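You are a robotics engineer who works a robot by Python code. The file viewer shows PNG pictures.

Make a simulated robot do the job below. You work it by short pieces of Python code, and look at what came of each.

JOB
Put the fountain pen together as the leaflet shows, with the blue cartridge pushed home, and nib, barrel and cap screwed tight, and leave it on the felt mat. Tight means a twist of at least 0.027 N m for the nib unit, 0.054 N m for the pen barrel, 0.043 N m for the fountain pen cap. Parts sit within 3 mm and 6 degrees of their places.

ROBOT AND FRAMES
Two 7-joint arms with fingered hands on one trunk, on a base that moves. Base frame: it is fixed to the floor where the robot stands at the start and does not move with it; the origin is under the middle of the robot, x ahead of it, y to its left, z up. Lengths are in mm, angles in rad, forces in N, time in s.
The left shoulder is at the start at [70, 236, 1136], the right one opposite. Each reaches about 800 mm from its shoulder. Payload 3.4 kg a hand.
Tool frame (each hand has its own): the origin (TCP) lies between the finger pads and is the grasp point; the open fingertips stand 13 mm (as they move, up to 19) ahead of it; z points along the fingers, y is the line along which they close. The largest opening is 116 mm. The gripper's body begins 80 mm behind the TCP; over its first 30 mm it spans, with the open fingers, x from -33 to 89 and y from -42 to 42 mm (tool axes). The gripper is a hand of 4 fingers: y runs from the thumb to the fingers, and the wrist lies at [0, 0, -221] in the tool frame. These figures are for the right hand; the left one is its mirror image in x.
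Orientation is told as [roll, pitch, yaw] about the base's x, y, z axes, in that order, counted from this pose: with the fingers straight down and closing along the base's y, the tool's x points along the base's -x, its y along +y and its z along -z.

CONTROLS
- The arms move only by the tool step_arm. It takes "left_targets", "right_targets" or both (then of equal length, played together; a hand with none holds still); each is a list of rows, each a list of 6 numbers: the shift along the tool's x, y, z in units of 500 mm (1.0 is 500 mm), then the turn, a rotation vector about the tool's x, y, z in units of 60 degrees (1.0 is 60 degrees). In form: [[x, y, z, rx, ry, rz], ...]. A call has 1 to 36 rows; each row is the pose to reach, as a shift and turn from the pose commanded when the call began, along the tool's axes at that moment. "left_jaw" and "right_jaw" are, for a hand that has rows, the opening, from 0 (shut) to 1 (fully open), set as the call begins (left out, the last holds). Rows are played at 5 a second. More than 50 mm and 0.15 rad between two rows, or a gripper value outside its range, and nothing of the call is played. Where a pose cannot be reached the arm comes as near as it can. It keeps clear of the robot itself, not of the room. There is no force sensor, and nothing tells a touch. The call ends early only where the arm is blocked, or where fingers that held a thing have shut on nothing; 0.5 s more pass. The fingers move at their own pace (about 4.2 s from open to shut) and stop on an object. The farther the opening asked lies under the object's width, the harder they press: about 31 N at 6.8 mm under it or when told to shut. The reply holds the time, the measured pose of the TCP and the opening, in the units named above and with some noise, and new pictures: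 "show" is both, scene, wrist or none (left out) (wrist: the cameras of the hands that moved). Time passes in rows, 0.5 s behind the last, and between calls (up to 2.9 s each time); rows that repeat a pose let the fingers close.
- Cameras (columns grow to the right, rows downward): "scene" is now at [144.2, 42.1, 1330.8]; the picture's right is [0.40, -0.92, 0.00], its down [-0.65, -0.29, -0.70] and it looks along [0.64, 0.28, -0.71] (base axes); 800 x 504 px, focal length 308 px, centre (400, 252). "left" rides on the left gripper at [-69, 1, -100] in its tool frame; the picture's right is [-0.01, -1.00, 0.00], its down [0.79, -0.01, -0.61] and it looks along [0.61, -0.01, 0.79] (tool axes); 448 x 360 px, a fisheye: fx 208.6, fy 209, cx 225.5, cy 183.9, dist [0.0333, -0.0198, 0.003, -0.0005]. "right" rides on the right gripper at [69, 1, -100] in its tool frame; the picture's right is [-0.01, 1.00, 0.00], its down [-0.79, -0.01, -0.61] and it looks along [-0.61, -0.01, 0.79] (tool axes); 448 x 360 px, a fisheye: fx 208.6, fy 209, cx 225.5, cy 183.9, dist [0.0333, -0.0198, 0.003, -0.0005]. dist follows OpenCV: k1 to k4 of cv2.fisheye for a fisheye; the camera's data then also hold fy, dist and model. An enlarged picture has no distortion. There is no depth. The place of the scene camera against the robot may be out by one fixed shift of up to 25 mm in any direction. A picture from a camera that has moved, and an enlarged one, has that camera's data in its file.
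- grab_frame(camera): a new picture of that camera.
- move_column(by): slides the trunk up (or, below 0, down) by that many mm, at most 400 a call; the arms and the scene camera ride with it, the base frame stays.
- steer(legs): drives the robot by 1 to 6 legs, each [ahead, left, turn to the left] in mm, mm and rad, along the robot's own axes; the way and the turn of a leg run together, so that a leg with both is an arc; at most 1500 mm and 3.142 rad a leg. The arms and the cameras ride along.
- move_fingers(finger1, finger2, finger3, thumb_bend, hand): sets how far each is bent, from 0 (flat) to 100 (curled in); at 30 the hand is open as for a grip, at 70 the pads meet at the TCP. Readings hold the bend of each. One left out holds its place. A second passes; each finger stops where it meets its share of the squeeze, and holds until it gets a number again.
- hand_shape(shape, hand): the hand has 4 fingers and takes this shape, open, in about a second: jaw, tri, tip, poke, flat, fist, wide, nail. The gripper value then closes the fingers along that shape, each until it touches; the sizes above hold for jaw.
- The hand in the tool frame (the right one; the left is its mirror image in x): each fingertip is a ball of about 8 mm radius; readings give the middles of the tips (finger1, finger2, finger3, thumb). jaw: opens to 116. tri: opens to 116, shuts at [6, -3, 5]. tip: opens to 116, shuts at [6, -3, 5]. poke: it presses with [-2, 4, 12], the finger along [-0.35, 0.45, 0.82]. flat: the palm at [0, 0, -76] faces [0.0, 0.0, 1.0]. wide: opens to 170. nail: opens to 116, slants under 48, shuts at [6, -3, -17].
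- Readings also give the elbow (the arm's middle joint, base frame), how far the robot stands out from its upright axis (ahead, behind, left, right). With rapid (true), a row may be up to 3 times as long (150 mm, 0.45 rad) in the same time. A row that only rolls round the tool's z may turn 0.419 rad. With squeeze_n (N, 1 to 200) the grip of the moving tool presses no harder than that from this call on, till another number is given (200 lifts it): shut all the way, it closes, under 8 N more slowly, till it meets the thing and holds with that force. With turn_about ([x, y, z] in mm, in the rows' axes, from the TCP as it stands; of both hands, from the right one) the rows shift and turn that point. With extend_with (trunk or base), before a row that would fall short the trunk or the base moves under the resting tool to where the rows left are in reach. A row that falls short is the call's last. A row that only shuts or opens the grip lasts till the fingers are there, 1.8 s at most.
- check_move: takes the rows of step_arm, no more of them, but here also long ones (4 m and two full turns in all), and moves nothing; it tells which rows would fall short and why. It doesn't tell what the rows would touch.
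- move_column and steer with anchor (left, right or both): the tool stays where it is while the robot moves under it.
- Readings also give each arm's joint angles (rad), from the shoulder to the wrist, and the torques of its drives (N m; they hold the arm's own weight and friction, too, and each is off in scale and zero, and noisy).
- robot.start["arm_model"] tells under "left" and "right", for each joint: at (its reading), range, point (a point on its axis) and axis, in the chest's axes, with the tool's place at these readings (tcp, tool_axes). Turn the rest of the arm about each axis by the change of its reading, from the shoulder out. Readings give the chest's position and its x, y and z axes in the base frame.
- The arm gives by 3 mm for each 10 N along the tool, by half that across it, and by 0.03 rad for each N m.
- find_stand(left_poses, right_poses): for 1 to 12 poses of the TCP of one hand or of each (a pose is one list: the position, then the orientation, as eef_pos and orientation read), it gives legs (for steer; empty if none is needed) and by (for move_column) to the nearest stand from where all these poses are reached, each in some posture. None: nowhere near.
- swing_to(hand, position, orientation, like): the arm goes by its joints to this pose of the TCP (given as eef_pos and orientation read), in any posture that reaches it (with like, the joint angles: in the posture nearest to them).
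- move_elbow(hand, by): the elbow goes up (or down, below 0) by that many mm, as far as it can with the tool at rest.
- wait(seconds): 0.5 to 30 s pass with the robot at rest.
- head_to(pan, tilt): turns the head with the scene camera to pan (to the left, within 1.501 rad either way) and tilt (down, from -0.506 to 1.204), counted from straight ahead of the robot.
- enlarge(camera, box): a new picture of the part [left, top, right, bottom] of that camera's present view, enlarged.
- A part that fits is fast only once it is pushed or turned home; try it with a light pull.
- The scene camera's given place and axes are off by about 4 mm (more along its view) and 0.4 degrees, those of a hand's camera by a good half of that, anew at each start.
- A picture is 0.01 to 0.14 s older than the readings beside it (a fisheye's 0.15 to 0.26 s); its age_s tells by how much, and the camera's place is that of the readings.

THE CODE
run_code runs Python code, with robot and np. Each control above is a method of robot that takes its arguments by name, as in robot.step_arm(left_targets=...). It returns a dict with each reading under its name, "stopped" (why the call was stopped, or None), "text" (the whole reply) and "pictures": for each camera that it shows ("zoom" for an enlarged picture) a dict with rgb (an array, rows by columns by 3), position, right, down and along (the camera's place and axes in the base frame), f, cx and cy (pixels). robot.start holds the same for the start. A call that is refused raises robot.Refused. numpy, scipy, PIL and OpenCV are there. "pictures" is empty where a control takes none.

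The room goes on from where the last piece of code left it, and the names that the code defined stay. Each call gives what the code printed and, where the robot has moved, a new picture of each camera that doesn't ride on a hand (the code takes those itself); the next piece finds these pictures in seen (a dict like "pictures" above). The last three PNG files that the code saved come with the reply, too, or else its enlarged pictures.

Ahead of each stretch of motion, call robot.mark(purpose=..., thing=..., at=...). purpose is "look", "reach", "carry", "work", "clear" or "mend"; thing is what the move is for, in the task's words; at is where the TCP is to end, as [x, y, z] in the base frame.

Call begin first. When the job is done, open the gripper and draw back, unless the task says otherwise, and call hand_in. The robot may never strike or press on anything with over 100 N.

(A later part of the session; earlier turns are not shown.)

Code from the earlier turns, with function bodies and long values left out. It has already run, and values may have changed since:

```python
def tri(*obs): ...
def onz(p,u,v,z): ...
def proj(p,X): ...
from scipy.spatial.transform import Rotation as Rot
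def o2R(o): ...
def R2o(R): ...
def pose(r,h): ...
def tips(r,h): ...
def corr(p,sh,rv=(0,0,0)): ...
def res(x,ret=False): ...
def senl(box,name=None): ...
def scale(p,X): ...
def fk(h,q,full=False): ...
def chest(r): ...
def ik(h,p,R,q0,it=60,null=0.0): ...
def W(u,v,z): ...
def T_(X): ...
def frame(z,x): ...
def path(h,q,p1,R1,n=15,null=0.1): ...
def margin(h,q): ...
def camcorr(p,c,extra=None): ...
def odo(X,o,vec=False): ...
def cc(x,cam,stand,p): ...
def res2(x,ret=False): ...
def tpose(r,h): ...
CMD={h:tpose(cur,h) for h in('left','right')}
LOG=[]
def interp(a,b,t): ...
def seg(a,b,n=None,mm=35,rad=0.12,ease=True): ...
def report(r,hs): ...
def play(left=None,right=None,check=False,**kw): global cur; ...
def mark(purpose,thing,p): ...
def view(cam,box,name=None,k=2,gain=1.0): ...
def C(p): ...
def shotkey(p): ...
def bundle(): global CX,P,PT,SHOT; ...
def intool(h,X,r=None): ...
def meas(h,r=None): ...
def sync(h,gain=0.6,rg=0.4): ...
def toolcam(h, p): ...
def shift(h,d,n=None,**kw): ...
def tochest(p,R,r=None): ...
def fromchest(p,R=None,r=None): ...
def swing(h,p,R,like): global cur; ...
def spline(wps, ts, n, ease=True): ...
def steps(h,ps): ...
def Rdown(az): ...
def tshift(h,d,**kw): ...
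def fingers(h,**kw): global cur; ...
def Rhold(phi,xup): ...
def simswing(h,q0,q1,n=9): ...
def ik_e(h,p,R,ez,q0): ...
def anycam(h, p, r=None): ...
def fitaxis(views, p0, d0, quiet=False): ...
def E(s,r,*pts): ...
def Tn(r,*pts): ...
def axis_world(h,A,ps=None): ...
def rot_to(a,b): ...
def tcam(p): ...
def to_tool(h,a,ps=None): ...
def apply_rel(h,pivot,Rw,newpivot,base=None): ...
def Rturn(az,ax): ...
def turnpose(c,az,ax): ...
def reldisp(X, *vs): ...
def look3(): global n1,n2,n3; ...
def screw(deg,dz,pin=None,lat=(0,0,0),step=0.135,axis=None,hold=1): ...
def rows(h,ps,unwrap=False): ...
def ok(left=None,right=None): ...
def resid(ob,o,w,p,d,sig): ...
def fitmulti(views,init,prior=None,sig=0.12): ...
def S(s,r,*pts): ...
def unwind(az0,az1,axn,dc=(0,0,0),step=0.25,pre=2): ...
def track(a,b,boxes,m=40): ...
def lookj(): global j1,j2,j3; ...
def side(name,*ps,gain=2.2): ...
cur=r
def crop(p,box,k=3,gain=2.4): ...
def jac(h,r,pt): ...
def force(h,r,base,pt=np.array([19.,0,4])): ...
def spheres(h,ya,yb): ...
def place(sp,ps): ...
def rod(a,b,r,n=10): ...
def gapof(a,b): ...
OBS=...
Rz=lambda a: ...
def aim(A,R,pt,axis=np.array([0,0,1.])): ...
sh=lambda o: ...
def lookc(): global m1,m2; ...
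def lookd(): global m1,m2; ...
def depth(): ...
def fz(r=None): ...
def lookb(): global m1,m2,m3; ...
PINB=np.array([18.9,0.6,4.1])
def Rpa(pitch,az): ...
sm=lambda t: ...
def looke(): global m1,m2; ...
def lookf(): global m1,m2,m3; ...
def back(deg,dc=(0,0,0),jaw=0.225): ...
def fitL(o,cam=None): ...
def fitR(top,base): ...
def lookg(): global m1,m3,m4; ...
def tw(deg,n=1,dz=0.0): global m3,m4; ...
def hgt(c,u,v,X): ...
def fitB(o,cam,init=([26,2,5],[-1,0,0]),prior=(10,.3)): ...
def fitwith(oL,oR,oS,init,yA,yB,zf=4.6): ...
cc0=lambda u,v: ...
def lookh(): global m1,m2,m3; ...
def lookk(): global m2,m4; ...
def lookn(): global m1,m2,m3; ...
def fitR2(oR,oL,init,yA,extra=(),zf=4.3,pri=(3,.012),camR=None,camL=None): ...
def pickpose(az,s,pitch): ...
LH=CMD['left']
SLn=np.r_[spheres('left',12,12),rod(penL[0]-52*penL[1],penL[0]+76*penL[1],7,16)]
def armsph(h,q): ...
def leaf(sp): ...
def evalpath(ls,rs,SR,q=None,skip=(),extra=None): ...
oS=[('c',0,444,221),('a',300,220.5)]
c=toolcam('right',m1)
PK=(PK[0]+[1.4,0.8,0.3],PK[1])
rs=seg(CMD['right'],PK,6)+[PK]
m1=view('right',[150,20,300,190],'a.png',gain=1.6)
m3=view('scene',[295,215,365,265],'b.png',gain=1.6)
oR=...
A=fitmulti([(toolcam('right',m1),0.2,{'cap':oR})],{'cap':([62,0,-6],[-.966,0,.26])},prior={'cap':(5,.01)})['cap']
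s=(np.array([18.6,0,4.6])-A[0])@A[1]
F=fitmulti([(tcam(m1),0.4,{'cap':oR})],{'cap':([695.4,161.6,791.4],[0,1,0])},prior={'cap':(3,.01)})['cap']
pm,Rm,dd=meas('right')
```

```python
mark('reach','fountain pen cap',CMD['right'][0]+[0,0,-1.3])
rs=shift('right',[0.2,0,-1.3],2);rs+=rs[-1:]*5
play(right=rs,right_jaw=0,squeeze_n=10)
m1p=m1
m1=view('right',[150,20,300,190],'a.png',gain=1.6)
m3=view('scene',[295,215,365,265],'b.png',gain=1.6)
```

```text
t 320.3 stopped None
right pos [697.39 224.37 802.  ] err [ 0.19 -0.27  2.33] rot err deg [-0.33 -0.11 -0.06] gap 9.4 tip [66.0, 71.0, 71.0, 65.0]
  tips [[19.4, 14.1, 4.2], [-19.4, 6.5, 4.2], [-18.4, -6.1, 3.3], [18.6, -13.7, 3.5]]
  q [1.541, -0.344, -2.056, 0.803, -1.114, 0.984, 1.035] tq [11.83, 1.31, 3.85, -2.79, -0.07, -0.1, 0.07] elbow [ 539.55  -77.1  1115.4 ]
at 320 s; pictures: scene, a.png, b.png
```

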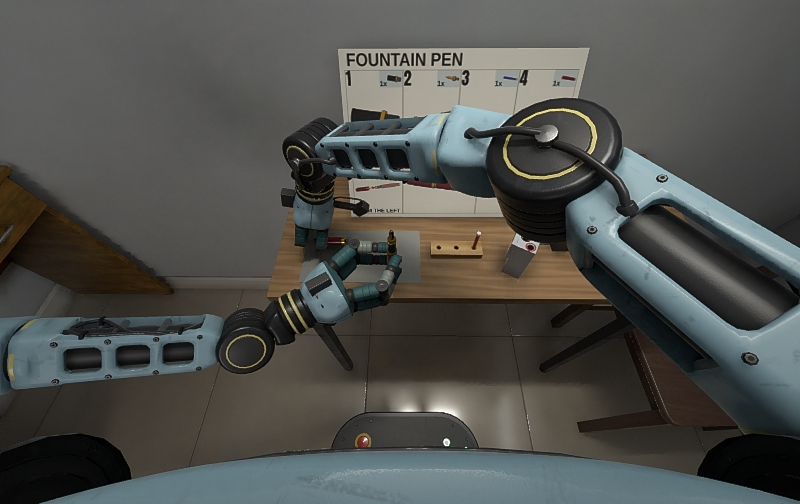

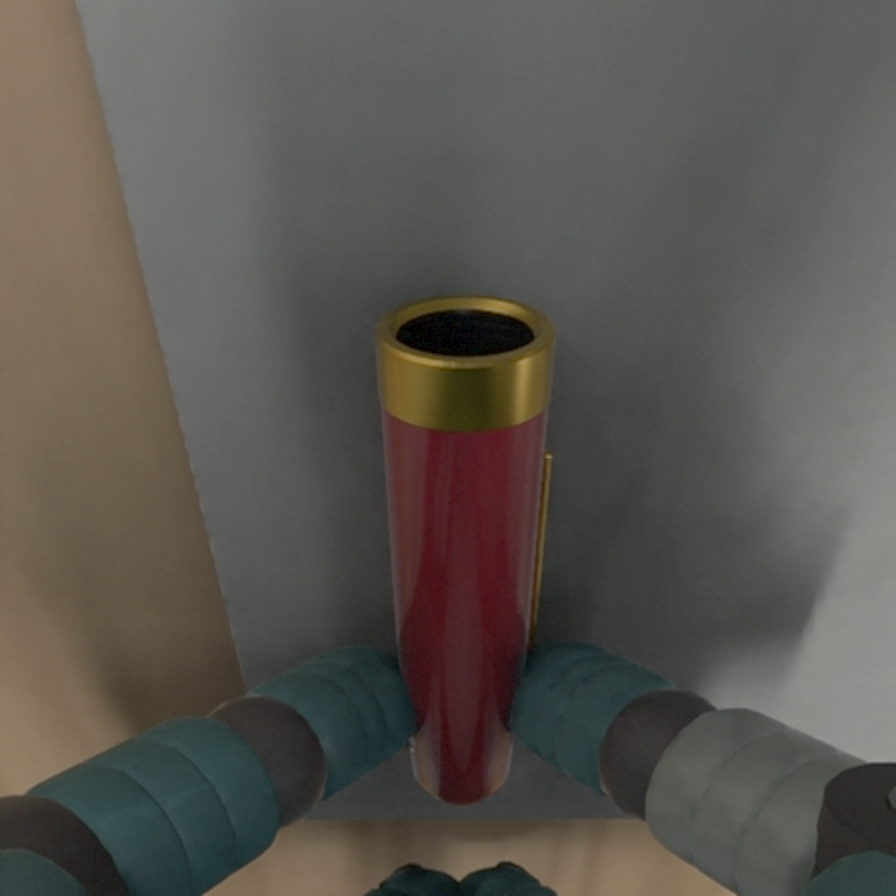

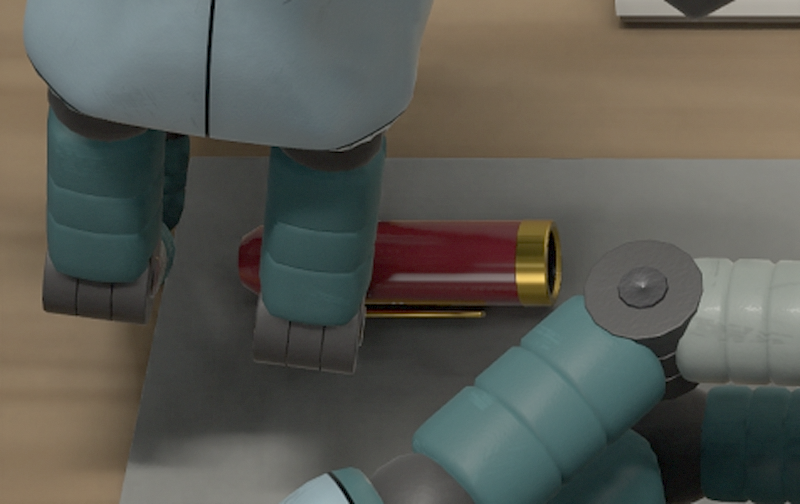

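```python
mark('carry','fountain pen cap',CMD['right'][0]+[0,0,22])
rs=shift('right',[0,0,22],4)
play(right=rs)
m1p=m1
m1=view('right',[150,20,300,190],'a.png',gain=1.6)
m3=view('scene',[295,215,365,265],'b.png',gain=1.6)
print(track(m1p,m1,[(370,290,560,440),(400,720,520,810)]))
```

```text
t 321.7 stopped None
right pos [695.55 223.04 822.8 ] err [-1.65 -1.6   1.13] rot err deg [-0.22 -0.17 -0.07] gap 8.2 tip [66.0, 71.0, 71.0, 66.0]
  tips [[19.4, 14.1, 4.2], [-19.4, 6.5, 4.2], [-18.4, -6.1, 3.3], [17.9, -14.2, 5.1]]
  q [1.574, -0.314, -2.0, 0.857, -1.152, 1.019, 1.072] tq [12.84, 1.67, 4.84, -2.7, -0.09, -0.15, 0.09] elbow [ 542.51  -85.36 1126.4 ]
[(-12, -8, 0.88), (-3, -5, 0.83)]
at 322 s; pictures: scene, a.png, b.png
```

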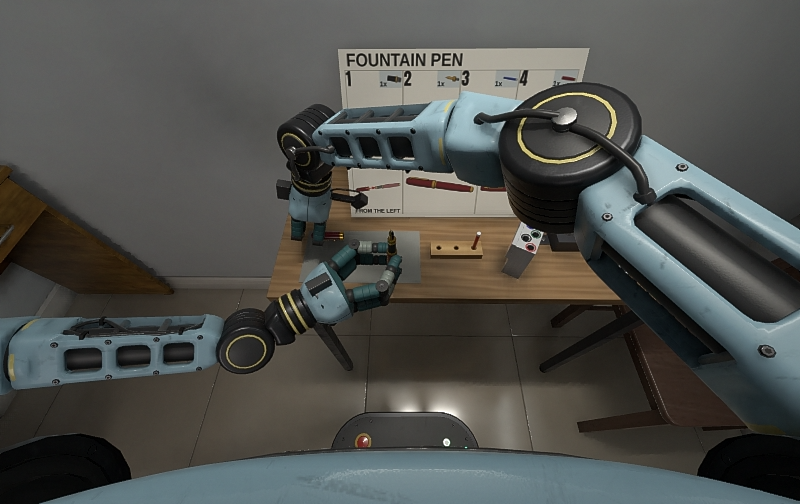

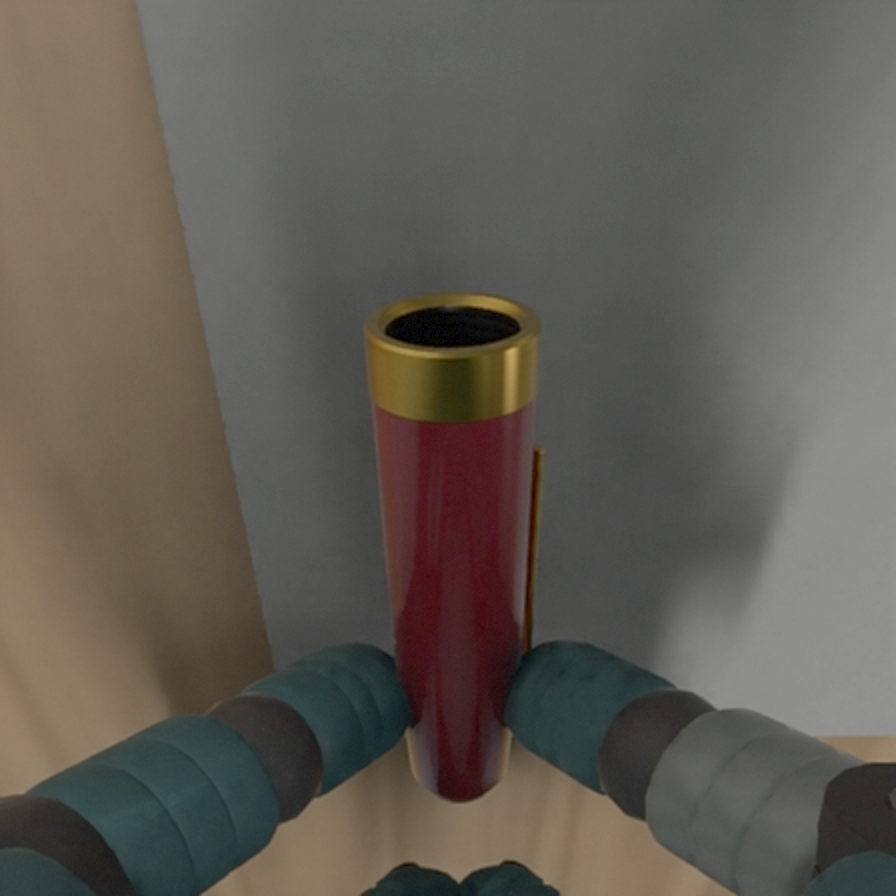

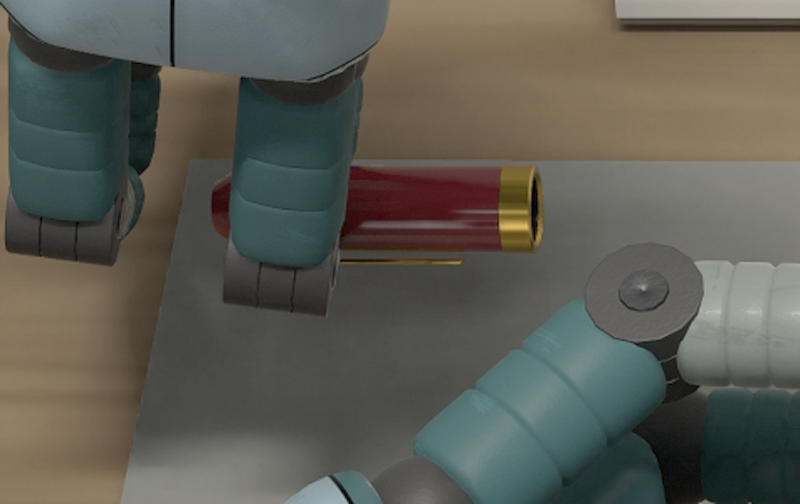

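```python
m1p=m1
m1=view('right',[150,20,300,190],None,gain=1.6)
print(track(m1p,m1,[(360,285,550,440),(400,720,520,810)]))
oR=[('c',0,453,326)]+E(0,8.5,(364,328),(542,326),(453,292))+E(0,6.55,(384.5,327),(521,326))+Tn(8.3,(378,480),(532,480),(388,600),(524,600))+[('a',459,788)]
CAPR=fitmulti([(toolcam('right',m1p),0.2,{'cap':oR})],{'cap':([62,0,-6],[-.966,0,.26])},prior={'cap':(5,.03)})['cap']
s=(np.array([18.6,0,4.6])-CAPR[0])@CAPR[1];print(s,CAPR[0]+s*CAPR[1])
m2=view('left',[150,110,310,270],'a.png',gain=2.2)
m3=view('scene',[365,220,420,285],'b.png',gain=1.8)
```

```text
[(0, 0, 0.98), (0, 0, 0.98)]
cost 1.2 n 21 shifts [-0. -0. -0.] worst [10  7  9] [0.73 0.7  0.7 ]
cap [62.08  0.02 -5.02] [-0.965, 0.008, 0.262] sd ang [0.12 0.96]
44.47552178871415 [19.16  0.39  6.65]
at 322 s; pictures: a.png, b.png
```

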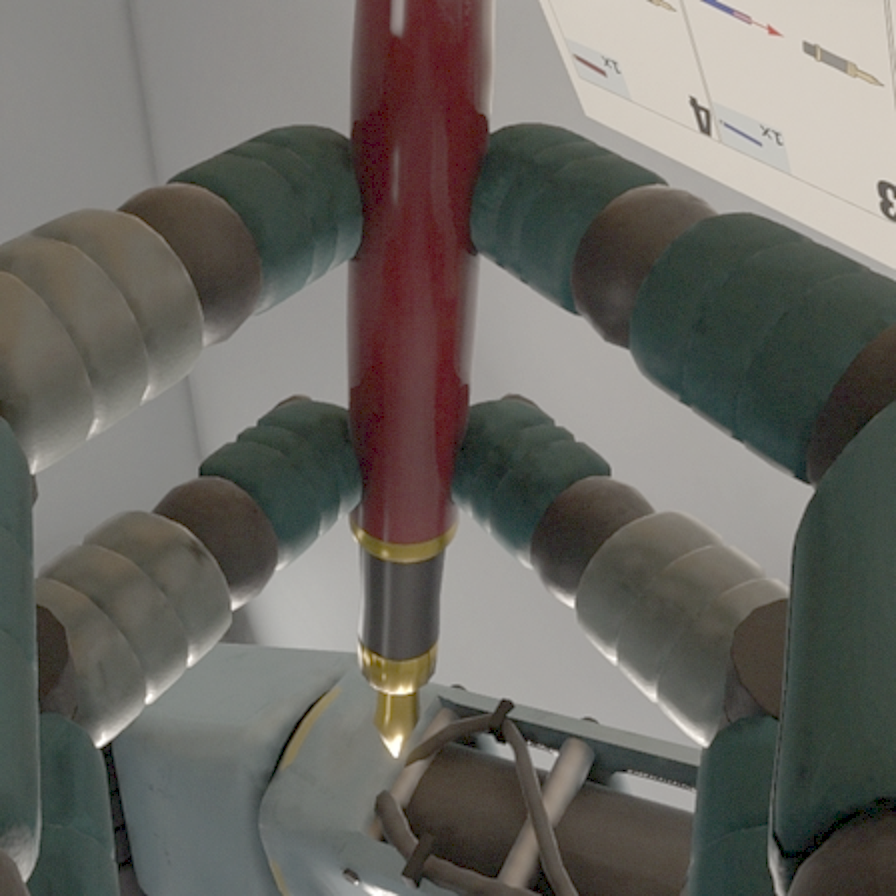

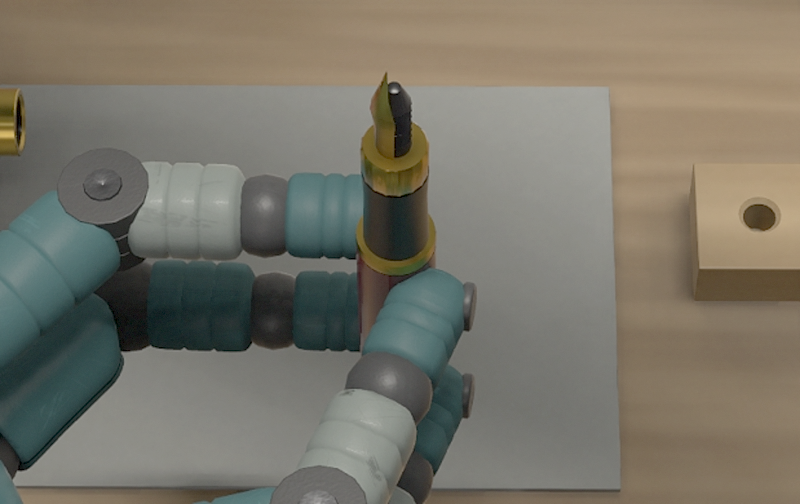

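```python
oL=[('a',423,30),('a',411.5,320)]+Tn(5.9,(359,600),(441,600))+E(-1.5,7.5,(350,523),(458,525))+E(0,7.5,(404,544))+E(-3,7.5,(404,562))+E(-25,5.9,(398,660))+E(-33,5.9,(397,695))+[('a',397,661)]
oS=[('c',-33,395,147),('c',-3,396.5,233)]+Tn(5.9,(364,215),(428,215))
F=fitmulti([(tcam(m2),0.4,{'pen':oL}),(tcam(m3),3,{'pen':oS})],{'pen':([592,62,921],[0,0,-1])},prior={'pen':(5,.1)})['pen']
PENL=to_tool('left',F);print(PENL)
Lw=aim(PENL,LH[1],[642,62,921],axis=np.array([0,0,-1.]));print(Lw[0],np.degrees(Rot.from_matrix(Lw[1]@LH[1].T).as_rotvec()))
Rw=aim(CAPR,Rpa(105,-115),np.array([642,62,992.]));print(Rw[0],np.degrees(Rot.from_matrix(Rw[1]@Rpa(105,-115).T).as_rotvec()))
SRc=np.r_[spheres('right',15,7),rod(CAPR[0]+6*CAPR[1],CAPR[0]+54*CAPR[1],10.5,8)]
a=CMD['right']
def via(pinch,t): R=interp(a,Rw,t)[1];return np.array(pinch,float)-R@PINB,R
wps=[a,via([694,196,885],0.08),via([680,140,1000],0.45),via([655,82,1037],0.85),Rw]
rs=spline(wps,[0,0.2,0.55,0.83,1],28)+[Rw]
ls=[CMD['left']]*18+seg(CMD['left'],Lw,10)+[Lw]
print(steps('right',rs))
q=evalpath(ls,rs,SRc,skip=('cap',))
print(ok(left=ls,right=rs))
```

```text
cost 2.9 n 30 shifts [ 0.02 -0.02 -0.03 -0.65  1.18  1.53] worst [ 7 15 12] [1.25 1.06 1.03]
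pen [589.77  62.84 921.27] [0.029, 0.021, -0.999] sd ang [0.27 0.18]
(array([25.18,  1.5 ,  4.18]), array([-1.  , -0.03, -0.  ]))
[640.27  65.84 895.78] [-1.11  1.61  0.  ]
[ 637.65   51.41 1053.22] [ 0.39  0.35 -0.  ]
(np.float64(15.7), 0.091)
0 [697. 224. 835.] e 0.0 [ 1.59 -0.3  -1.98  0.87 -1.14  1.02  1.07] LR 43 Lfore 64 leaf 32 {'red': 206, 'stand': 218, 'marker': 249}
1 [697. 222. 849.] e 0.0 [ 1.63 -0.26 -1.97  0.93 -1.14  1.01  1.09] LR 42 Lfore 74 leaf 36 {'red': 207, 'stand': 222, 'marker': 248}
2 [696. 220. 862.] e 0.0 [ 1.66 -0.22 -1.95  1.   -1.14  1.    1.12] LR 38 Lfore 83 leaf 40 {'red': 207, 'stand': 227, 'marker': 248}
3 [696. 217. 875.] e 0.0 [ 1.69 -0.18 -1.94  1.07 -1.14  0.97  1.14] LR 34 Lfore 93 leaf 44 {'red': 208, 'stand': 231, 'marker': 247}
4 [695. 214. 888.] e 0.0 [ 1.72 -0.13 -1.93  1.14 -1.14  0.95  1.17] LR 32 Lfore 101 leaf 48 {'red': 208, 'stand': 236, 'marker': 247}
5 [695. 211. 901.] e 0.0 [ 1.75 -0.09 -1.92  1.2  -1.14  0.92  1.19] LR 32 Lfore 109 leaf 52 {'red': 208, 'stand': 240, 'marker': 247}
6 [694. 206. 915.] e 0.0 [ 1.78 -0.03 -1.9   1.27 -1.15  0.89  1.22] LR 34 Lfore 116 leaf 57 {'red': 208, 'stand': 242, 'marker': 247}
7 [693. 201. 929.] e 0.0 [ 1.8   0.03 -1.89  1.35 -1.15  0.85  1.24] LR 38 Lfore 122 leaf 62 {'red': 207, 'stand': 238, 'marker': 247}
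8 [692. 195. 943.] e 0.0 [ 1.83  0.09 -1.88  1.44 -1.17  0.8   1.27] LR 43 Lfore 128 leaf 67 {'red': 205, 'stand': 233, 'marker': 246}
9 [690. 189. 957.] e 0.0 [ 1.85  0.16 -1.88  1.52 -1.18  0.74  1.3 ] LR 49 Lfore 131 leaf 72 {'red': 203, 'stand': 228, 'marker': 245}
10 [689. 181. 971.] e 0.0 [ 1.86  0.24 -1.87  1.6  -1.2   0.68  1.32] LR 55 Lfore 133 leaf 78 {'red': 201, 'stand': 223, 'marker': 243}
11 [687. 174. 984.] e 0.0 [ 1.87  0.31 -1.87  1.68 -1.22  0.61  1.35] LR 61 Lfore 136 leaf 83 {'red': 198, 'stand': 217, 'marker': 241}
12 [685. 166. 996.] e 0.0 [ 1.88  0.38 -1.87  1.75 -1.25  0.54  1.38] LR 61 Lfore 139 leaf 88 {'red': 195, 'stand': 211, 'marker': 238}
13 [ 683.  158. 1006.] e 0.0 [ 1.89  0.44 -1.88  1.82 -1.28  0.47  1.41] LR 61 Lfore 141 leaf 93 {'red': 191, 'stand': 204, 'marker': 234}
14 [ 681.  150. 1015.] e 0.0 [ 1.9   0.51 -1.89  1.89 -1.32  0.39  1.44] LR 58 Lfore 142 leaf 98 {'red': 187, 'stand': 197, 'marker': 229}
15 [ 679.  143. 1022.] e 0.0 [ 1.9   0.57 -1.91  1.95 -1.37  0.31  1.48] LR 55 Lfore 142 leaf 102 {'red': 182, 'stand': 190, 'marker': 223}
16 [ 676.  134. 1029.] e 0.0 [ 1.92  0.62 -1.96  2.01 -1.45  0.2   1.55] LR 51 Lfore 143 leaf 107 {'red': 176, 'stand': 182, 'marker': 217}
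17 [ 673.  124. 1036.] e 0.0 [ 1.93  0.68 -2.    2.07 -1.73  0.1   1.8 ] LR 48 Lfore 143 leaf 112 {'red': 170, 'stand': 173, 'marker': 208}
18 [ 669.  115. 1042.] e 0.0 [ 1.73  0.79 -1.84  2.12 -2.01  0.13  1.96] LR 45 Lfore 144 leaf 117 {'red': 163, 'stand': 165, 'marker': 188}
19 [ 665.  105. 1047.] e 0.0 [ 1.53  0.87 -1.67  2.17 -2.17  0.14  2.01] LR 43 Lfore 145 leaf 123 {'red': 157, 'stand': 158, 'marker': 171}
20 [ 661.   96. 1051.] e 0.0 [ 1.33  0.92 -1.52  2.21 -2.3   0.12  2.04] LR 42 Lfore 147 leaf 127 {'red': 151, 'stand': 151, 'marker': 160}
21 [ 658.   87. 1054.] e 0.0 [ 1.14  0.95 -1.37  2.23 -2.4   0.09  2.06] LR 42 Lfore 149 leaf 132 {'red': 146, 'stand': 145, 'marker': 152}
22 [ 654.   79. 1056.] e 0.0 [ 0.96  0.96 -1.24  2.25 -2.48  0.06  2.06] LR 34 Lfore 152 leaf 136 {'red': 141, 'stand': 133, 'marker': 148}
23 [ 651.   73. 1056.] e 0.0 [ 0.82  0.96 -1.14  2.26 -2.52  0.02  2.04] LR 25 Lfore 155 leaf 139 {'red': 136, 'stand': 123, 'marker': 144}
24 [ 647.   67. 1056.] e 0.0 [ 0.69  0.95 -1.05  2.27 -2.56 -0.02  2.02] LR 18 Lfore 158 leaf 142 {'red': 133, 'stand': 114, 'marker': 143}
25 [ 644.   61. 1055.] e 0.0 [ 0.58  0.94 -0.98  2.27 -2.57 -0.07  1.99] LR 12 Lfore 162 leaf 145 {'red': 130, 'stand': 106, 'marker': 143}
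26 [ 641.   56. 1055.] e 0.0 [ 0.49  0.93 -0.93  2.27 -2.59 -0.11  1.96] LR 9 Lfore 166 leaf 147 {'red': 127, 'stand': 100, 'marker': 142}
27 [ 638.   51. 1053.] e 0.0 [ 0.42  0.92 -0.89  2.27 -2.59 -0.16  1.94] LR 6 Lfore 170 leaf 150 {'red': 125, 'stand': 94, 'marker': 142}
28 [ 638.   51. 1053.] e 0.0 [ 0.42  0.92 -0.89  2.27 -2.59 -0.16  1.94] LR 6 Lfore 170 leaf 150 {'red': 125, 'stand': 94, 'marker': 142}
True
at 322 s; pictures: scene
```

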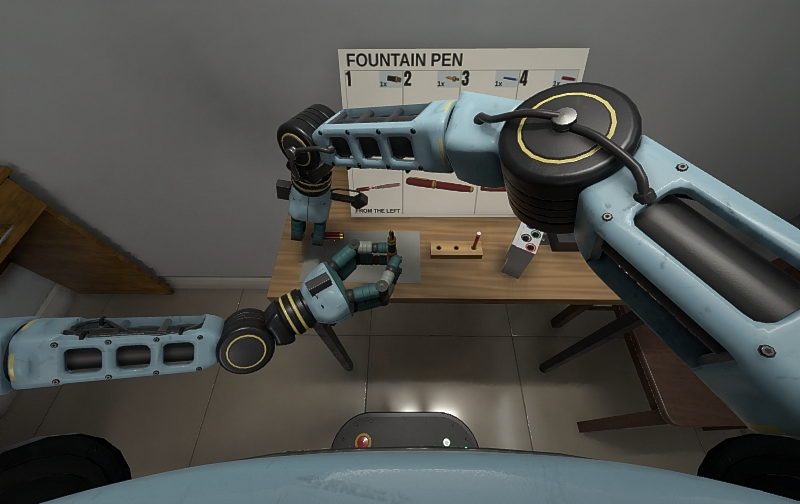

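```python
for i in range(76,96):
    r=LOG[i];p,R=tpose(r,'right');print(i,r['clock'],p.round(0),R[:,2].round(2),r['right_joint angles'],T_(r['right_elbow']).round(0),r['right_finger_gap'])
q=np.array(LOG[79]['right_joint angles']);a_=tpose(LOG[79],'right');b_=tpose(LOG[80],'right')
for t in np.linspace(0,1,25): q,e=ik('right',*tochest(*interp(a_,b_,t)),q)
print('my ik',q)
print(robot.check_move(right_targets=rows('right',rs,True))['text'])
```

```text
76 170.5 [693. 127. 822.] [-0. -0. -1.] [1.705, -0.169, -2.094, 1.114, -1.185, 1.154, 1.114] [ 557. -121. 1157.] 27.8
77 171.8 [690. 127. 796.] [-0. -0. -1.] [1.646, -0.192, -2.122, 1.07, -1.208, 1.119, 1.108] [ 557. -118. 1141.] 27.8
78 173.4 [694. 126. 795.] [-0.  0. -1.] [1.644, -0.188, -2.122, 1.07, -1.208, 1.119, 1.105] [ 553. -121. 1140.] 8.9
79 174.4 [693. 126. 809.] [ 0.  0. -1.] [1.674, -0.178, -2.108, 1.094, -1.201, 1.134, 1.112] [ 556. -121. 1150.] 6.1
80 179.0 [ 639.   57. 1017.] [-0.  1. -0.] [0.92, 0.939, -1.203, 1.972, -0.387, 0.606, -0.026] [ 443. -399. 1034.] 6.1
81 179.8 [ 636.   62. 1009.] [-0.    1.   -0.01] [0.916, 0.927, -1.216, 1.972, -0.407, 0.592, -0.033] [ 444. -401. 1029.] 6.1
82 181.5 [635.  61. 960.] [-0.    1.   -0.01] [0.803, 0.887, -1.211, 1.892, -0.407, 0.632, -0.161] [ 437. -391. 1010.] 6.1
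83 182.1 [636.  62. 957.] [-0.01  1.   -0.01] [0.798, 0.876, -1.211, 1.876, -0.408, 0.637, -0.169] [ 436. -388. 1006.] 6.1
84 183.1 [636.  62. 950.] [-0.    1.   -0.01] [0.784, 0.867, -1.211, 1.861, -0.408, 0.644, -0.183] [ 439. -386. 1005.] 6.1
85 191.2 [652.  57. 936.] [-0. -0. -1.] [1.768, 0.248, -1.719, 1.63, -1.386, 1.463, -2.827] [ 557. -233. 1184.] 32.4
86 193.0 [651.  61. 937.] [-0. -0. -1.] [1.77, 0.237, -1.716, 1.625, -1.384, 1.466, -2.82] [ 558. -231. 1187.] 6.6
87 197.8 [616.  76. 936.] [ 0. -0. -1.] [1.962, 0.166, -1.888, 1.714, -1.213, 1.285, 0.044] [ 546. -210. 1235.] 7.6
88 202.3 [654.  72. 934.] [ 0. -0. -1.] [2.238, -0.016, -2.243, 1.576, -0.785, 1.047, 2.635] [ 519. -166. 1290.] 6.4
89 208.6 [652.  61. 934.] [-0.  0. -1.] [1.759, 0.236, -1.714, 1.62, -1.391, 1.463, -2.826] [ 559. -230. 1179.] 27.6
90 217.9 [653.  70. 933.] [ 0.  0. -1.] [2.213, 0.007, -2.217, 1.581, -0.827, 1.061, 2.656] [ 520. -172. 1286.] 7.8
91 224.3 [651.  61. 933.] [-0.    0.01 -1.  ] [1.758, 0.239, -1.712, 1.625, -1.393, 1.459, -2.826] [ 560. -231. 1184.] 25.6
92 233.3 [654.  70. 931.] [-0. -0. -1.] [2.196, 0.016, -2.203, 1.58, -0.852, 1.075, 2.669] [ 519. -178. 1284.] 9.8
93 237.8 [619.  62. 932.] [-0. -0. -1.] [1.897, 0.232, -1.834, 1.749, -1.286, 1.34, -0.548] [ 551. -231. 1217.] 25.0
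94 242.6 [630.  85. 932.] [ 0.  0. -1.] [2.026, 0.091, -1.977, 1.632, -1.115, 1.215, 1.121] [ 543. -193. 1248.] 5.0
95 244.8 [643.  90. 931.] [ 0.  0. -1.] [2.063, 0.045, -2.04, 1.566, -1.037, 1.182, 1.662] [ 538. -181. 1253.] 5.4
my ik [ 0.91  0.93 -1.19  1.96 -0.4   0.61 -0.02]
every row is in reach
right fingertips at the last pose, as now bent (base frame): [[597.0, 200.0, 1037.0], [603.0, 189.0, 1073.0], [615.0, 186.0, 1073.0], [625.0, 195.0, 1038.0]]
at 322 s; pictures: scene
```

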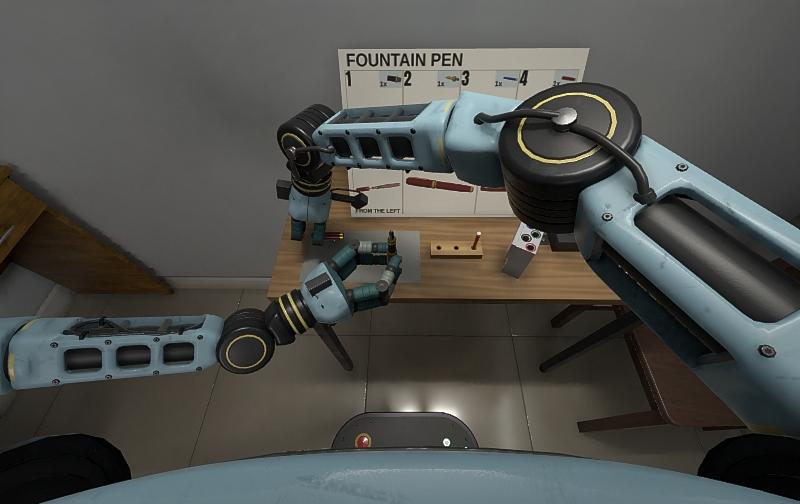

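```python
def mk(az,B):
    Lw=aim(PENL,LH[1],B,axis=np.array([0,0,-1.]))
    Rw=aim(CAPR,Rpa(105,az),np.array(B,float)+[0,1,70])
    def via(pinch,t): R=interp(a,Rw,t)[1];return np.array(pinch,float)-R@PINB,R
    pw=Rw[0]+Rw[1]@PINB
    wps=[a,via([694,196,888],0.08),via([678,140,pw[2]-42],0.45),via(pw+[13,20,0],0.85),Rw]
    rs=spline(wps,[0,0.2,0.55,0.83,1],27)+[Rw]
    ls=[CMD['left']]*16+seg(CMD['left'],Lw,11)+[Lw]
    return ls,rs,Lw,Rw
for az,B in[(-90,[636,62,955]),(-95,[636,62,945]),(-100,[636,62,940]),(-100,[636,62,921]),(-105,[636,62,930])]:
    ls,rs,Lw,Rw=mk(az,B);q=np.array(cur['right_joint angles']);j6=[];g=[];dq=0
    full=rs+seg(Rw,(Rw[0]-[0,0,66],Rw[1]),6)
    for r_ in full:
        q1,e=ik('right',*tochest(*r_),q);dq=max(dq,abs(q1-q).max());q=q1;j6.append(q[5]);b=np.r_[place(SRc,r_),armsph('right',q)]
        g.append([gapof(OBS[k],b) for k in('red','stand','marker')])
    print(az,B,'min j6',round(min(j6),2),'dq',round(dq,2),'q',q,'gaps',np.min(g,0).round(0))
```

```text
-90 [636, 62, 955] min j6 0.56 dq 0.11 q [ 0.54  0.78 -0.88  1.88 -0.34  0.76 -0.21] gaps [79. 25. 63.]
-95 [636, 62, 945] min j6 0.46 dq 0.13 q [ 0.42  0.78 -0.81  1.94 -0.39  0.67 -0.23] gaps [76. 20. 75.]
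-100 [636, 62, 940] min j6 0.35 dq 0.16 q [ 0.29  0.75 -0.72  2.   -0.48  0.59 -0.22] gaps [78. 24. 89.]
-100 [636, 62, 921] min j6 0.35 dq 0.16 q [ 0.27  0.73 -0.73  1.95 -0.47  0.63 -0.27] gaps [67.  9. 88.]
-105 [636, 62, 930] min j6 0.23 dq 0.19 q [ 0.15  0.68 -0.62  2.04 -0.63  0.54 -0.18] gaps [ 78.  29. 104.]
at 322 s; pictures: none, as the robot has not moved
```

```python
BASE=np.array([636,62,950.])
ls,rs,Lw,Rw=mk(-100,BASE)
print([round(gapof(place(SLn,l),place(SRc,r_))) for l,r_ in zip(ls,rs)],steps('right',rs))
assert ok(left=ls,right=rs+[(Rw[0]-[0,0,66],Rw[1])])
mark('carry','fountain pen cap',Rw[0]-[0,0,63])
play(left=ls,right=rs)
baseL=np.array(cur['left_joint torques']);baseR=np.array(cur['right_joint torques'])
m1q=view('right',[150,20,300,190]);print(track(m1p,m1q,[(360,285,550,440),(400,720,520,810)]))
m1=view('right',[170,0,280,110],'a.png',gain=1.6)
m2=view('left',[180,190,265,275],'b.png',gain=2.2)
print(proj(C(seen['scene']|{'cam':'s'}),W(*(BASE+[0,0,55]))))
m3=view('scene',[350,140,430,225],'c.png',gain=1.6)
```

```text
[43, 42, 38, 34, 33, 35, 39, 46, 54, 62, 68, 73, 74, 74, 73, 72, 69, 66, 62, 53, 45, 36, 27, 20, 13, 9, 6, 6] (np.float64(18.5), 0.092)
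t 328.4 stopped None
left pos [632.64  67.16 924.3 ] err [-1.63  1.32 -0.48] rot err deg [ 0.36  0.05 -0.36] gap 12.0 jaw [68.0, 67.0, 68.0, 66.0]
  tips [[-19.1, 12.1, 3.6], [19.3, 13.0, 3.2], [19.4, -10.7, 4.2], [-18.2, -12.2, 4.1]]
  q [0.995, 1.119, -1.765, 2.234, 1.553, 0.449, -2.149] tq [9.67, 2.78, 6.29, 3.6, -0.36, 0.62, -0.04] elbow [ 405.66  510.51 1050.1 ]
right pos [ 631.58   50.18 1081.6 ] err [-2.95 -1.47  0.38] rot err deg [-0.07 -0.21 -0.02] gap 7.8 tip [66.0, 71.0, 71.0, 66.0]
  tips [[18.9, 13.7, 4.6], [-19.4, 6.5, 4.2], [-18.4, -6.1, 3.3], [17.9, -14.2, 5.1]]
  q [0.452, 0.848, -0.724, 2.161, -0.487, 0.447, -0.009] tq [7.29, 3.94, 5.42, 2.41, 0.3, 0.05, 0.06] elbow [ 395.59 -387.04  967.1 ]
[(4, 0, 0.88), (-1, -2, 0.62)]
[390.55 186.91]
at 328 s; pictures: scene, a.png, b.png, c.png
```

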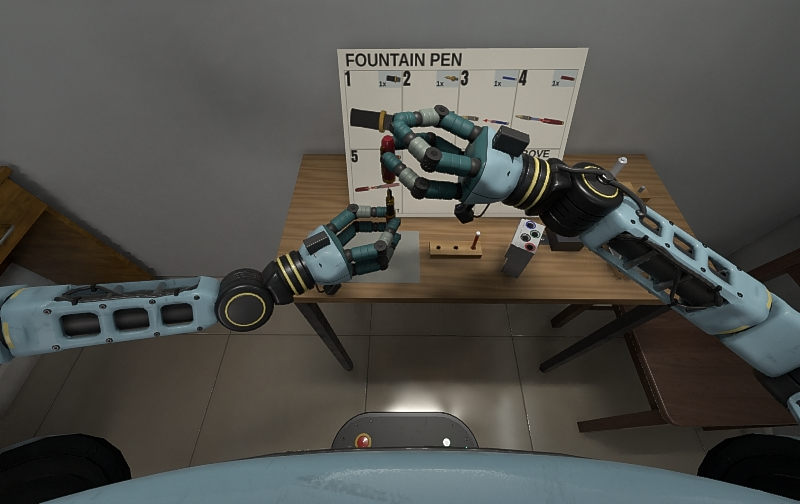

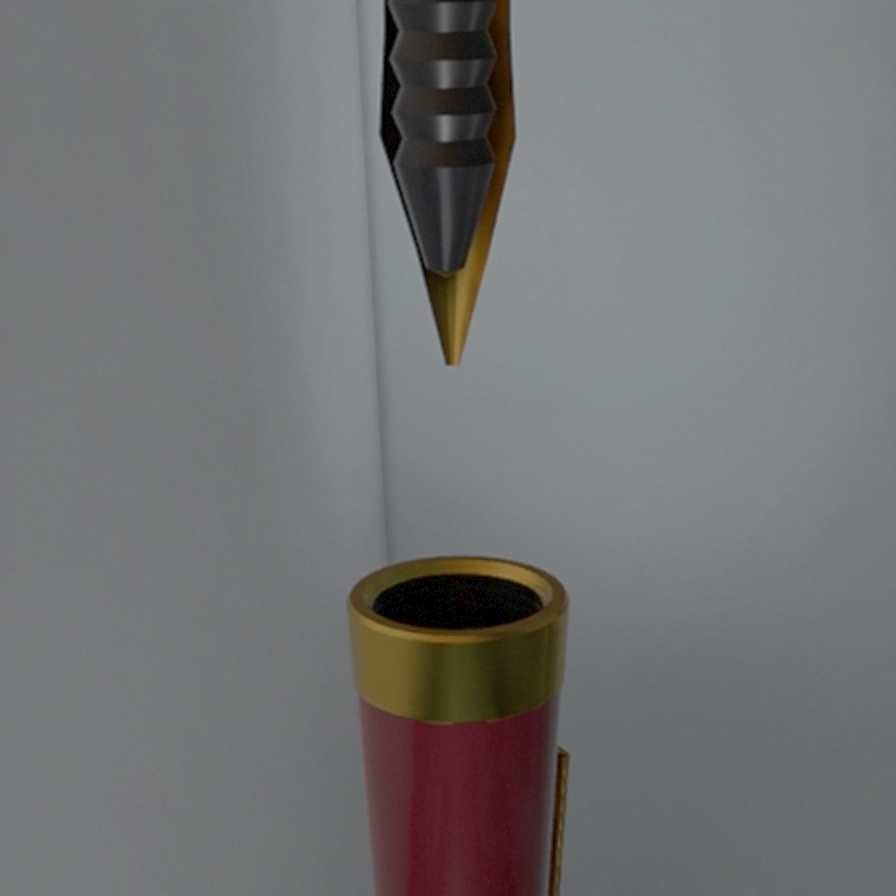

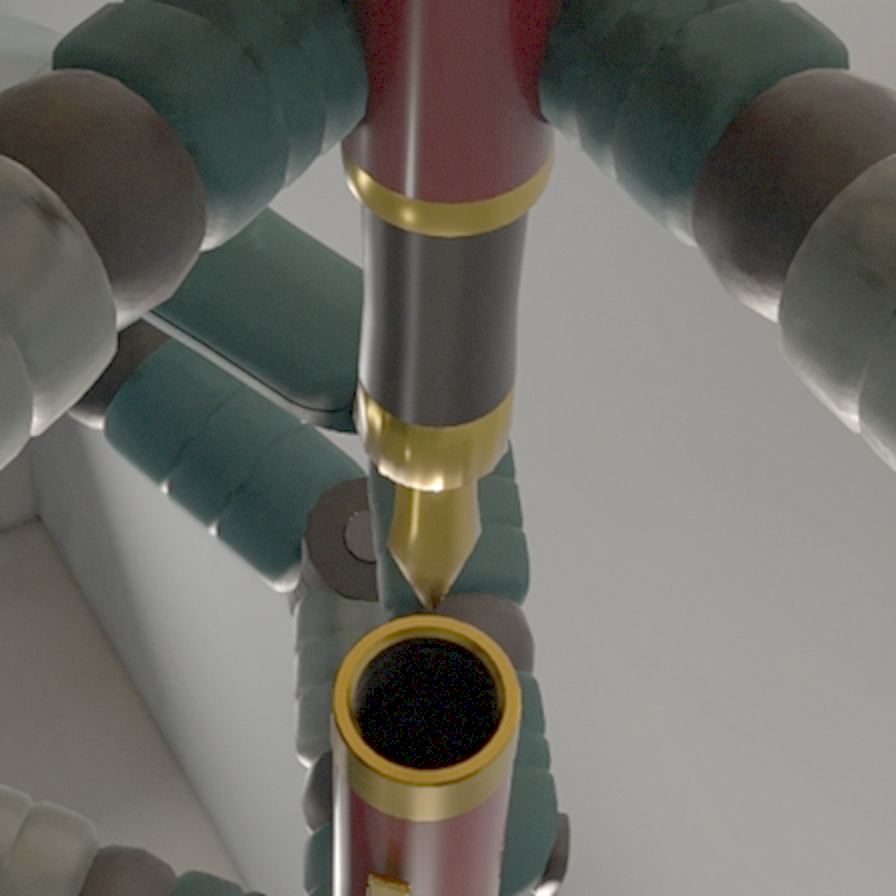

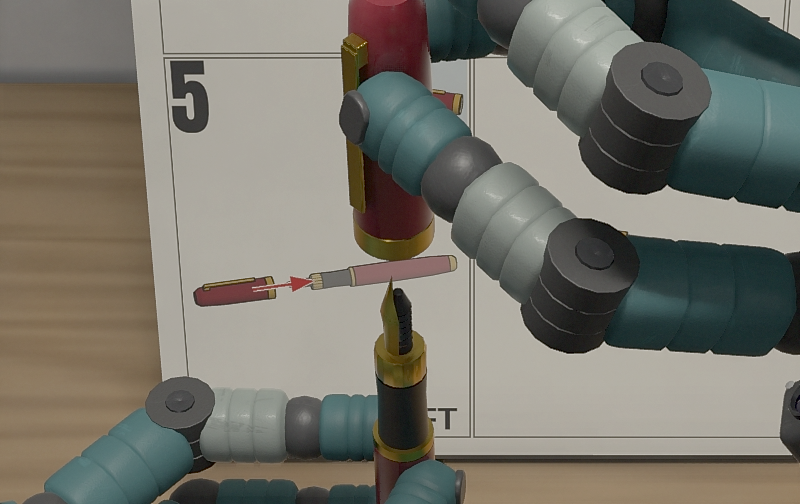

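```python
cR=[('c',0,458.5,599)]+E(0,8.5,(348,601),(570,598),(458,556))+[('a',463,850)]
pR=[('a',446,140)]
cL=[('c',0,428,700)]+E(0,8.5,(333,701),(522,699),(429,615),(428,785))+[('a',420,860)]
pL=E(-1.5,7.5,(342,152),(554,157))+E(0,7.5,(446,203))+E(-3,7.5,(446,236))+E(-25,5.9,(437,426),(357,385),(514,388))+E(-33,5.9,(434,491))
cS=E(0,8.5,(394.5,260))+[('a',393.8,230),('a',388,20)]
pS=[('c',-33,400.5,350),('c',-3,404.5,435)]
F=fitmulti([(tcam(m1),1,{'pen':pR,'cap':cR}),(tcam(m2),1,{'pen':pL,'cap':cL}),(tcam(m3),3,{'pen':pS,'cap':cS})],{'pen':axis_world('left',PENL),'cap':axis_world('right',CAPR)},prior={'pen':(3,.01),'cap':(3,.015)})
print(axis_world('left',PENL),axis_world('right',CAPR))
m4=view('scene',[345,128,435,188],'a.png',gain=1.6)
m5=view('scene',[350,170,430,222],'b.png',gain=1.6)
```

```text
cost 15.5 n 52 shifts [ 0.59 -0.01 -0.15 -0.79 -0.1   0.26  1.14  0.56 -1.42] worst [13  7  0] [7.68 2.33 1.52]
pen [633.61  62.62 950.09] [-0.015, 0.005, -1.0] sd ang [0.24 0.29]
cap [ 633.96   62.47 1020.2 ] [0.001, -0.016, 1.0] sd ang [0.22 0.4 ]
axial -70.11 lateral [-0.71  0.22  0.01] sd [0.16 0.17 0.27] angle 1.03
(array([634.36,  63.15, 949.49]), array([-0.  ,  0.01, -1.  ])) (array([ 633.27,   61.45, 1020.37]), array([-0.,  0.,  1.]))
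at 328 s; pictures: a.png, b.png
```

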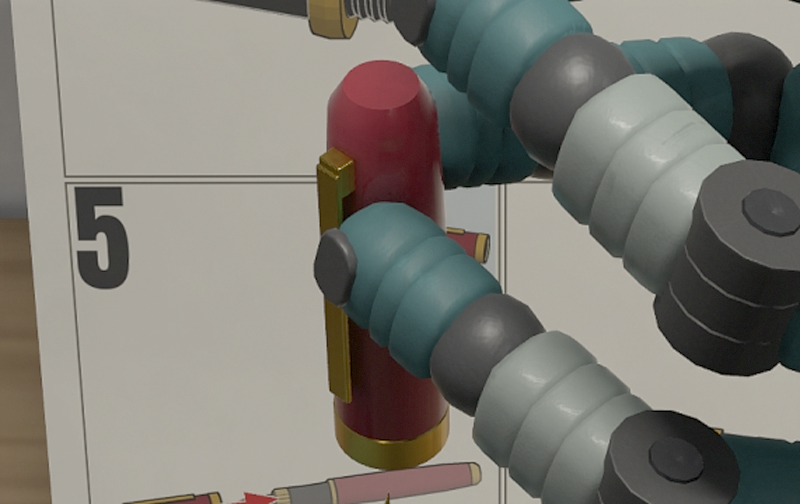

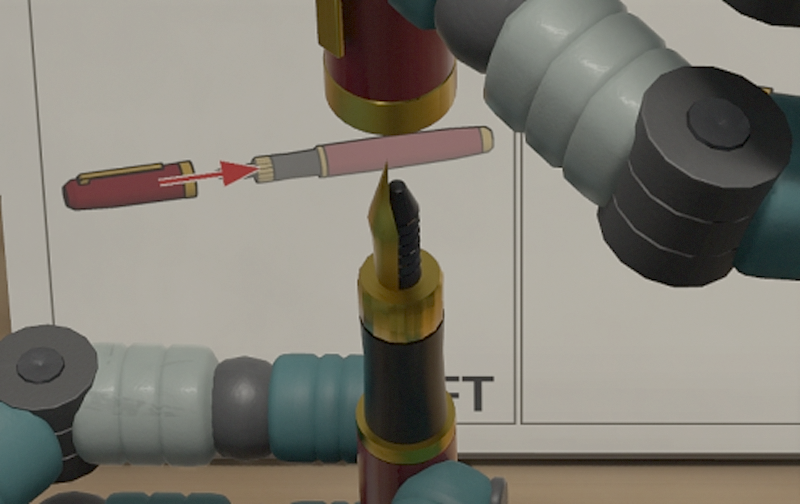

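```python
rs=shift('right',[0.1,0,-32],7);rs+=rs[-1:]
play(right=rs);print(fz())
def lookc():
    global m1,m2,m3
    m1=view('right',[170,0,280,110],'a.png',gain=1.8)
    m2=view('left',[180,190,265,275],'b.png',gain=2.2)
    m3=view('scene',[345,165,435,222],'c.png',gain=1.6)
lookc()
```

```text
t 330.1 stopped None
right pos [ 633.14   49.82 1050.5 ] err [-1.49 -1.82  1.28] rot err deg [-0.07 -0.21  0.1 ] gap 7.8 tip [66.0, 71.0, 71.0, 66.0]
  tips [[18.9, 13.7, 4.6], [-19.4, 6.5, 4.2], [-18.4, -6.1, 3.3], [17.9, -14.2, 5.1]]
  q [0.374, 0.81, -0.714, 2.107, -0.49, 0.504, -0.093] tq [7.66, 3.29, 4.76, 2.43, 0.24, 0.2, -0.01] elbow [ 385.25 -379.69  954.5 ]
(-0.2, 0.1)
at 330 s; pictures: scene, a.png, b.png, c.png
```

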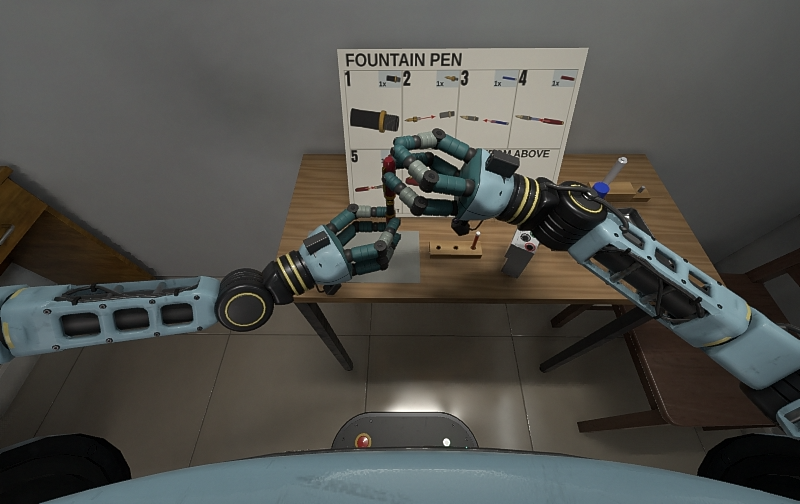

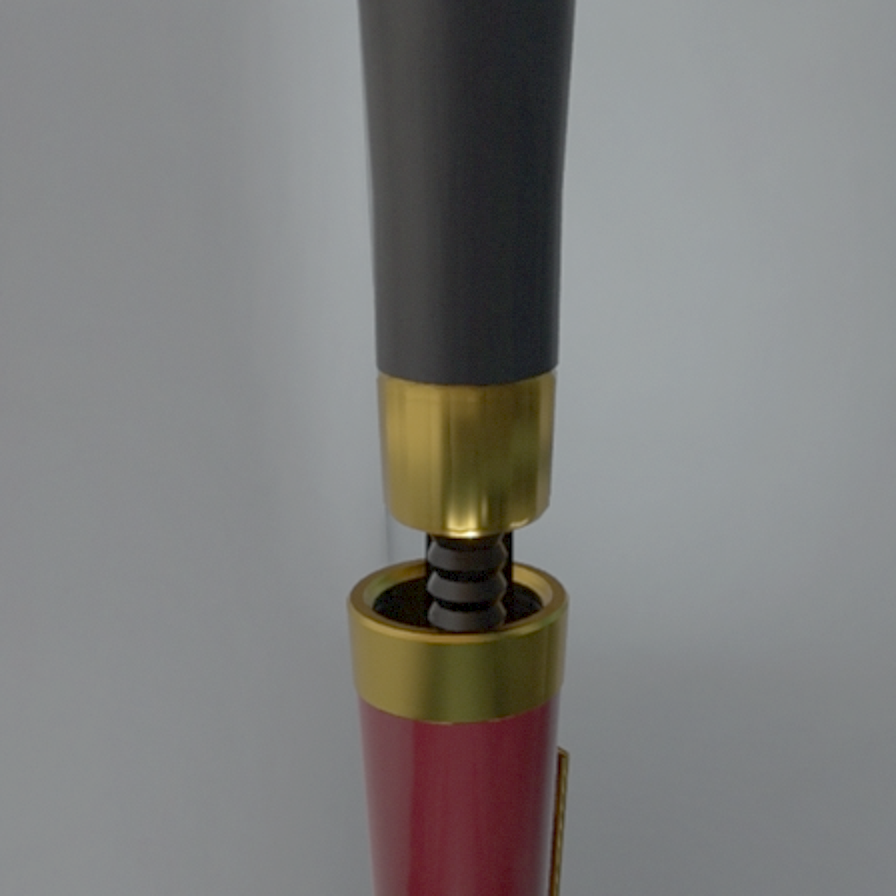

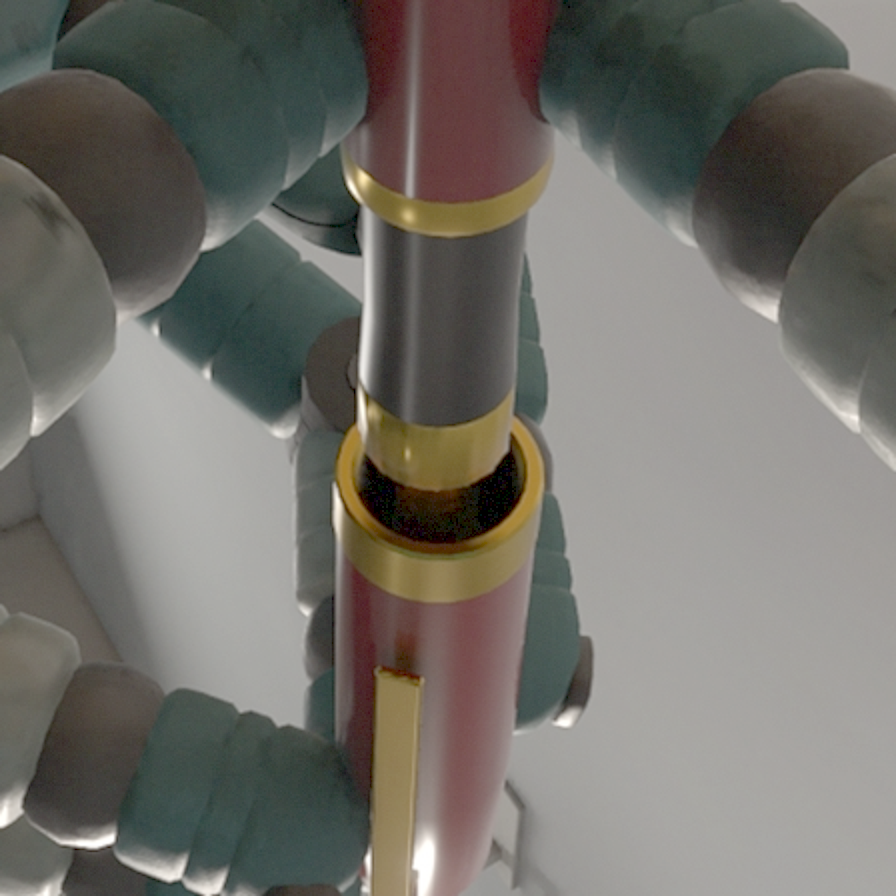

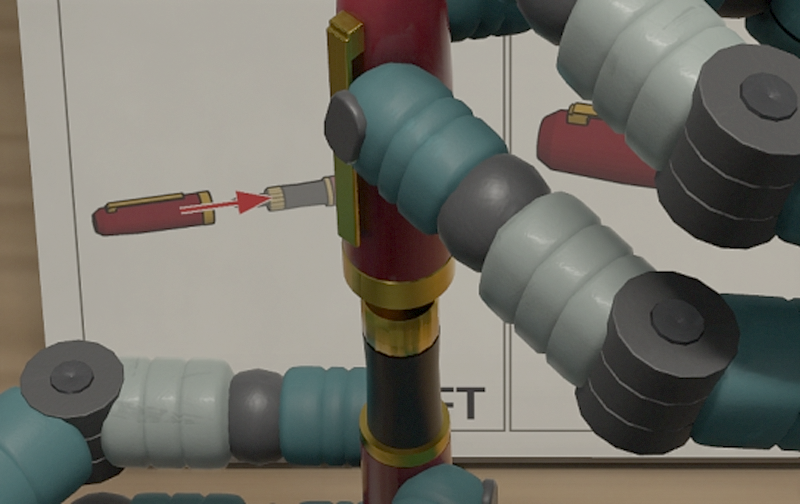

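```python
p,R=CMD['right']
rs=[(p+[du,0.05,-dz],R) for du,dz in[(-0.5,1.5),(-0.8,3.5),(-0.85,6),(-0.9,9),(-0.9,13),(-0.95,17),(-1,21),(-1,24),(-1,25)]]
play(right=rs);print(fz());lookc()
```

```text
t 332.3 stopped None
right pos [ 632.85   48.05 1025.3 ] err [-0.79 -3.64  1.08] rot err deg [-0.08 -0.24  0.09] gap 7.8 tip [66.0, 71.0, 71.0, 66.0]
  tips [[18.9, 13.7, 4.6], [-19.4, 6.5, 4.2], [-18.4, -6.1, 3.3], [17.9, -14.2, 5.1]]
  q [0.312, 0.782, -0.707, 2.059, -0.492, 0.553, -0.162] tq [6.84, 2.93, 4.93, 2.92, 0.34, 0.3, -0.01] elbow [ 377.51 -374.46  946.3 ]
(-0.2, -0.5)
at 332 s; pictures: scene, a.png, b.png, c.png
```

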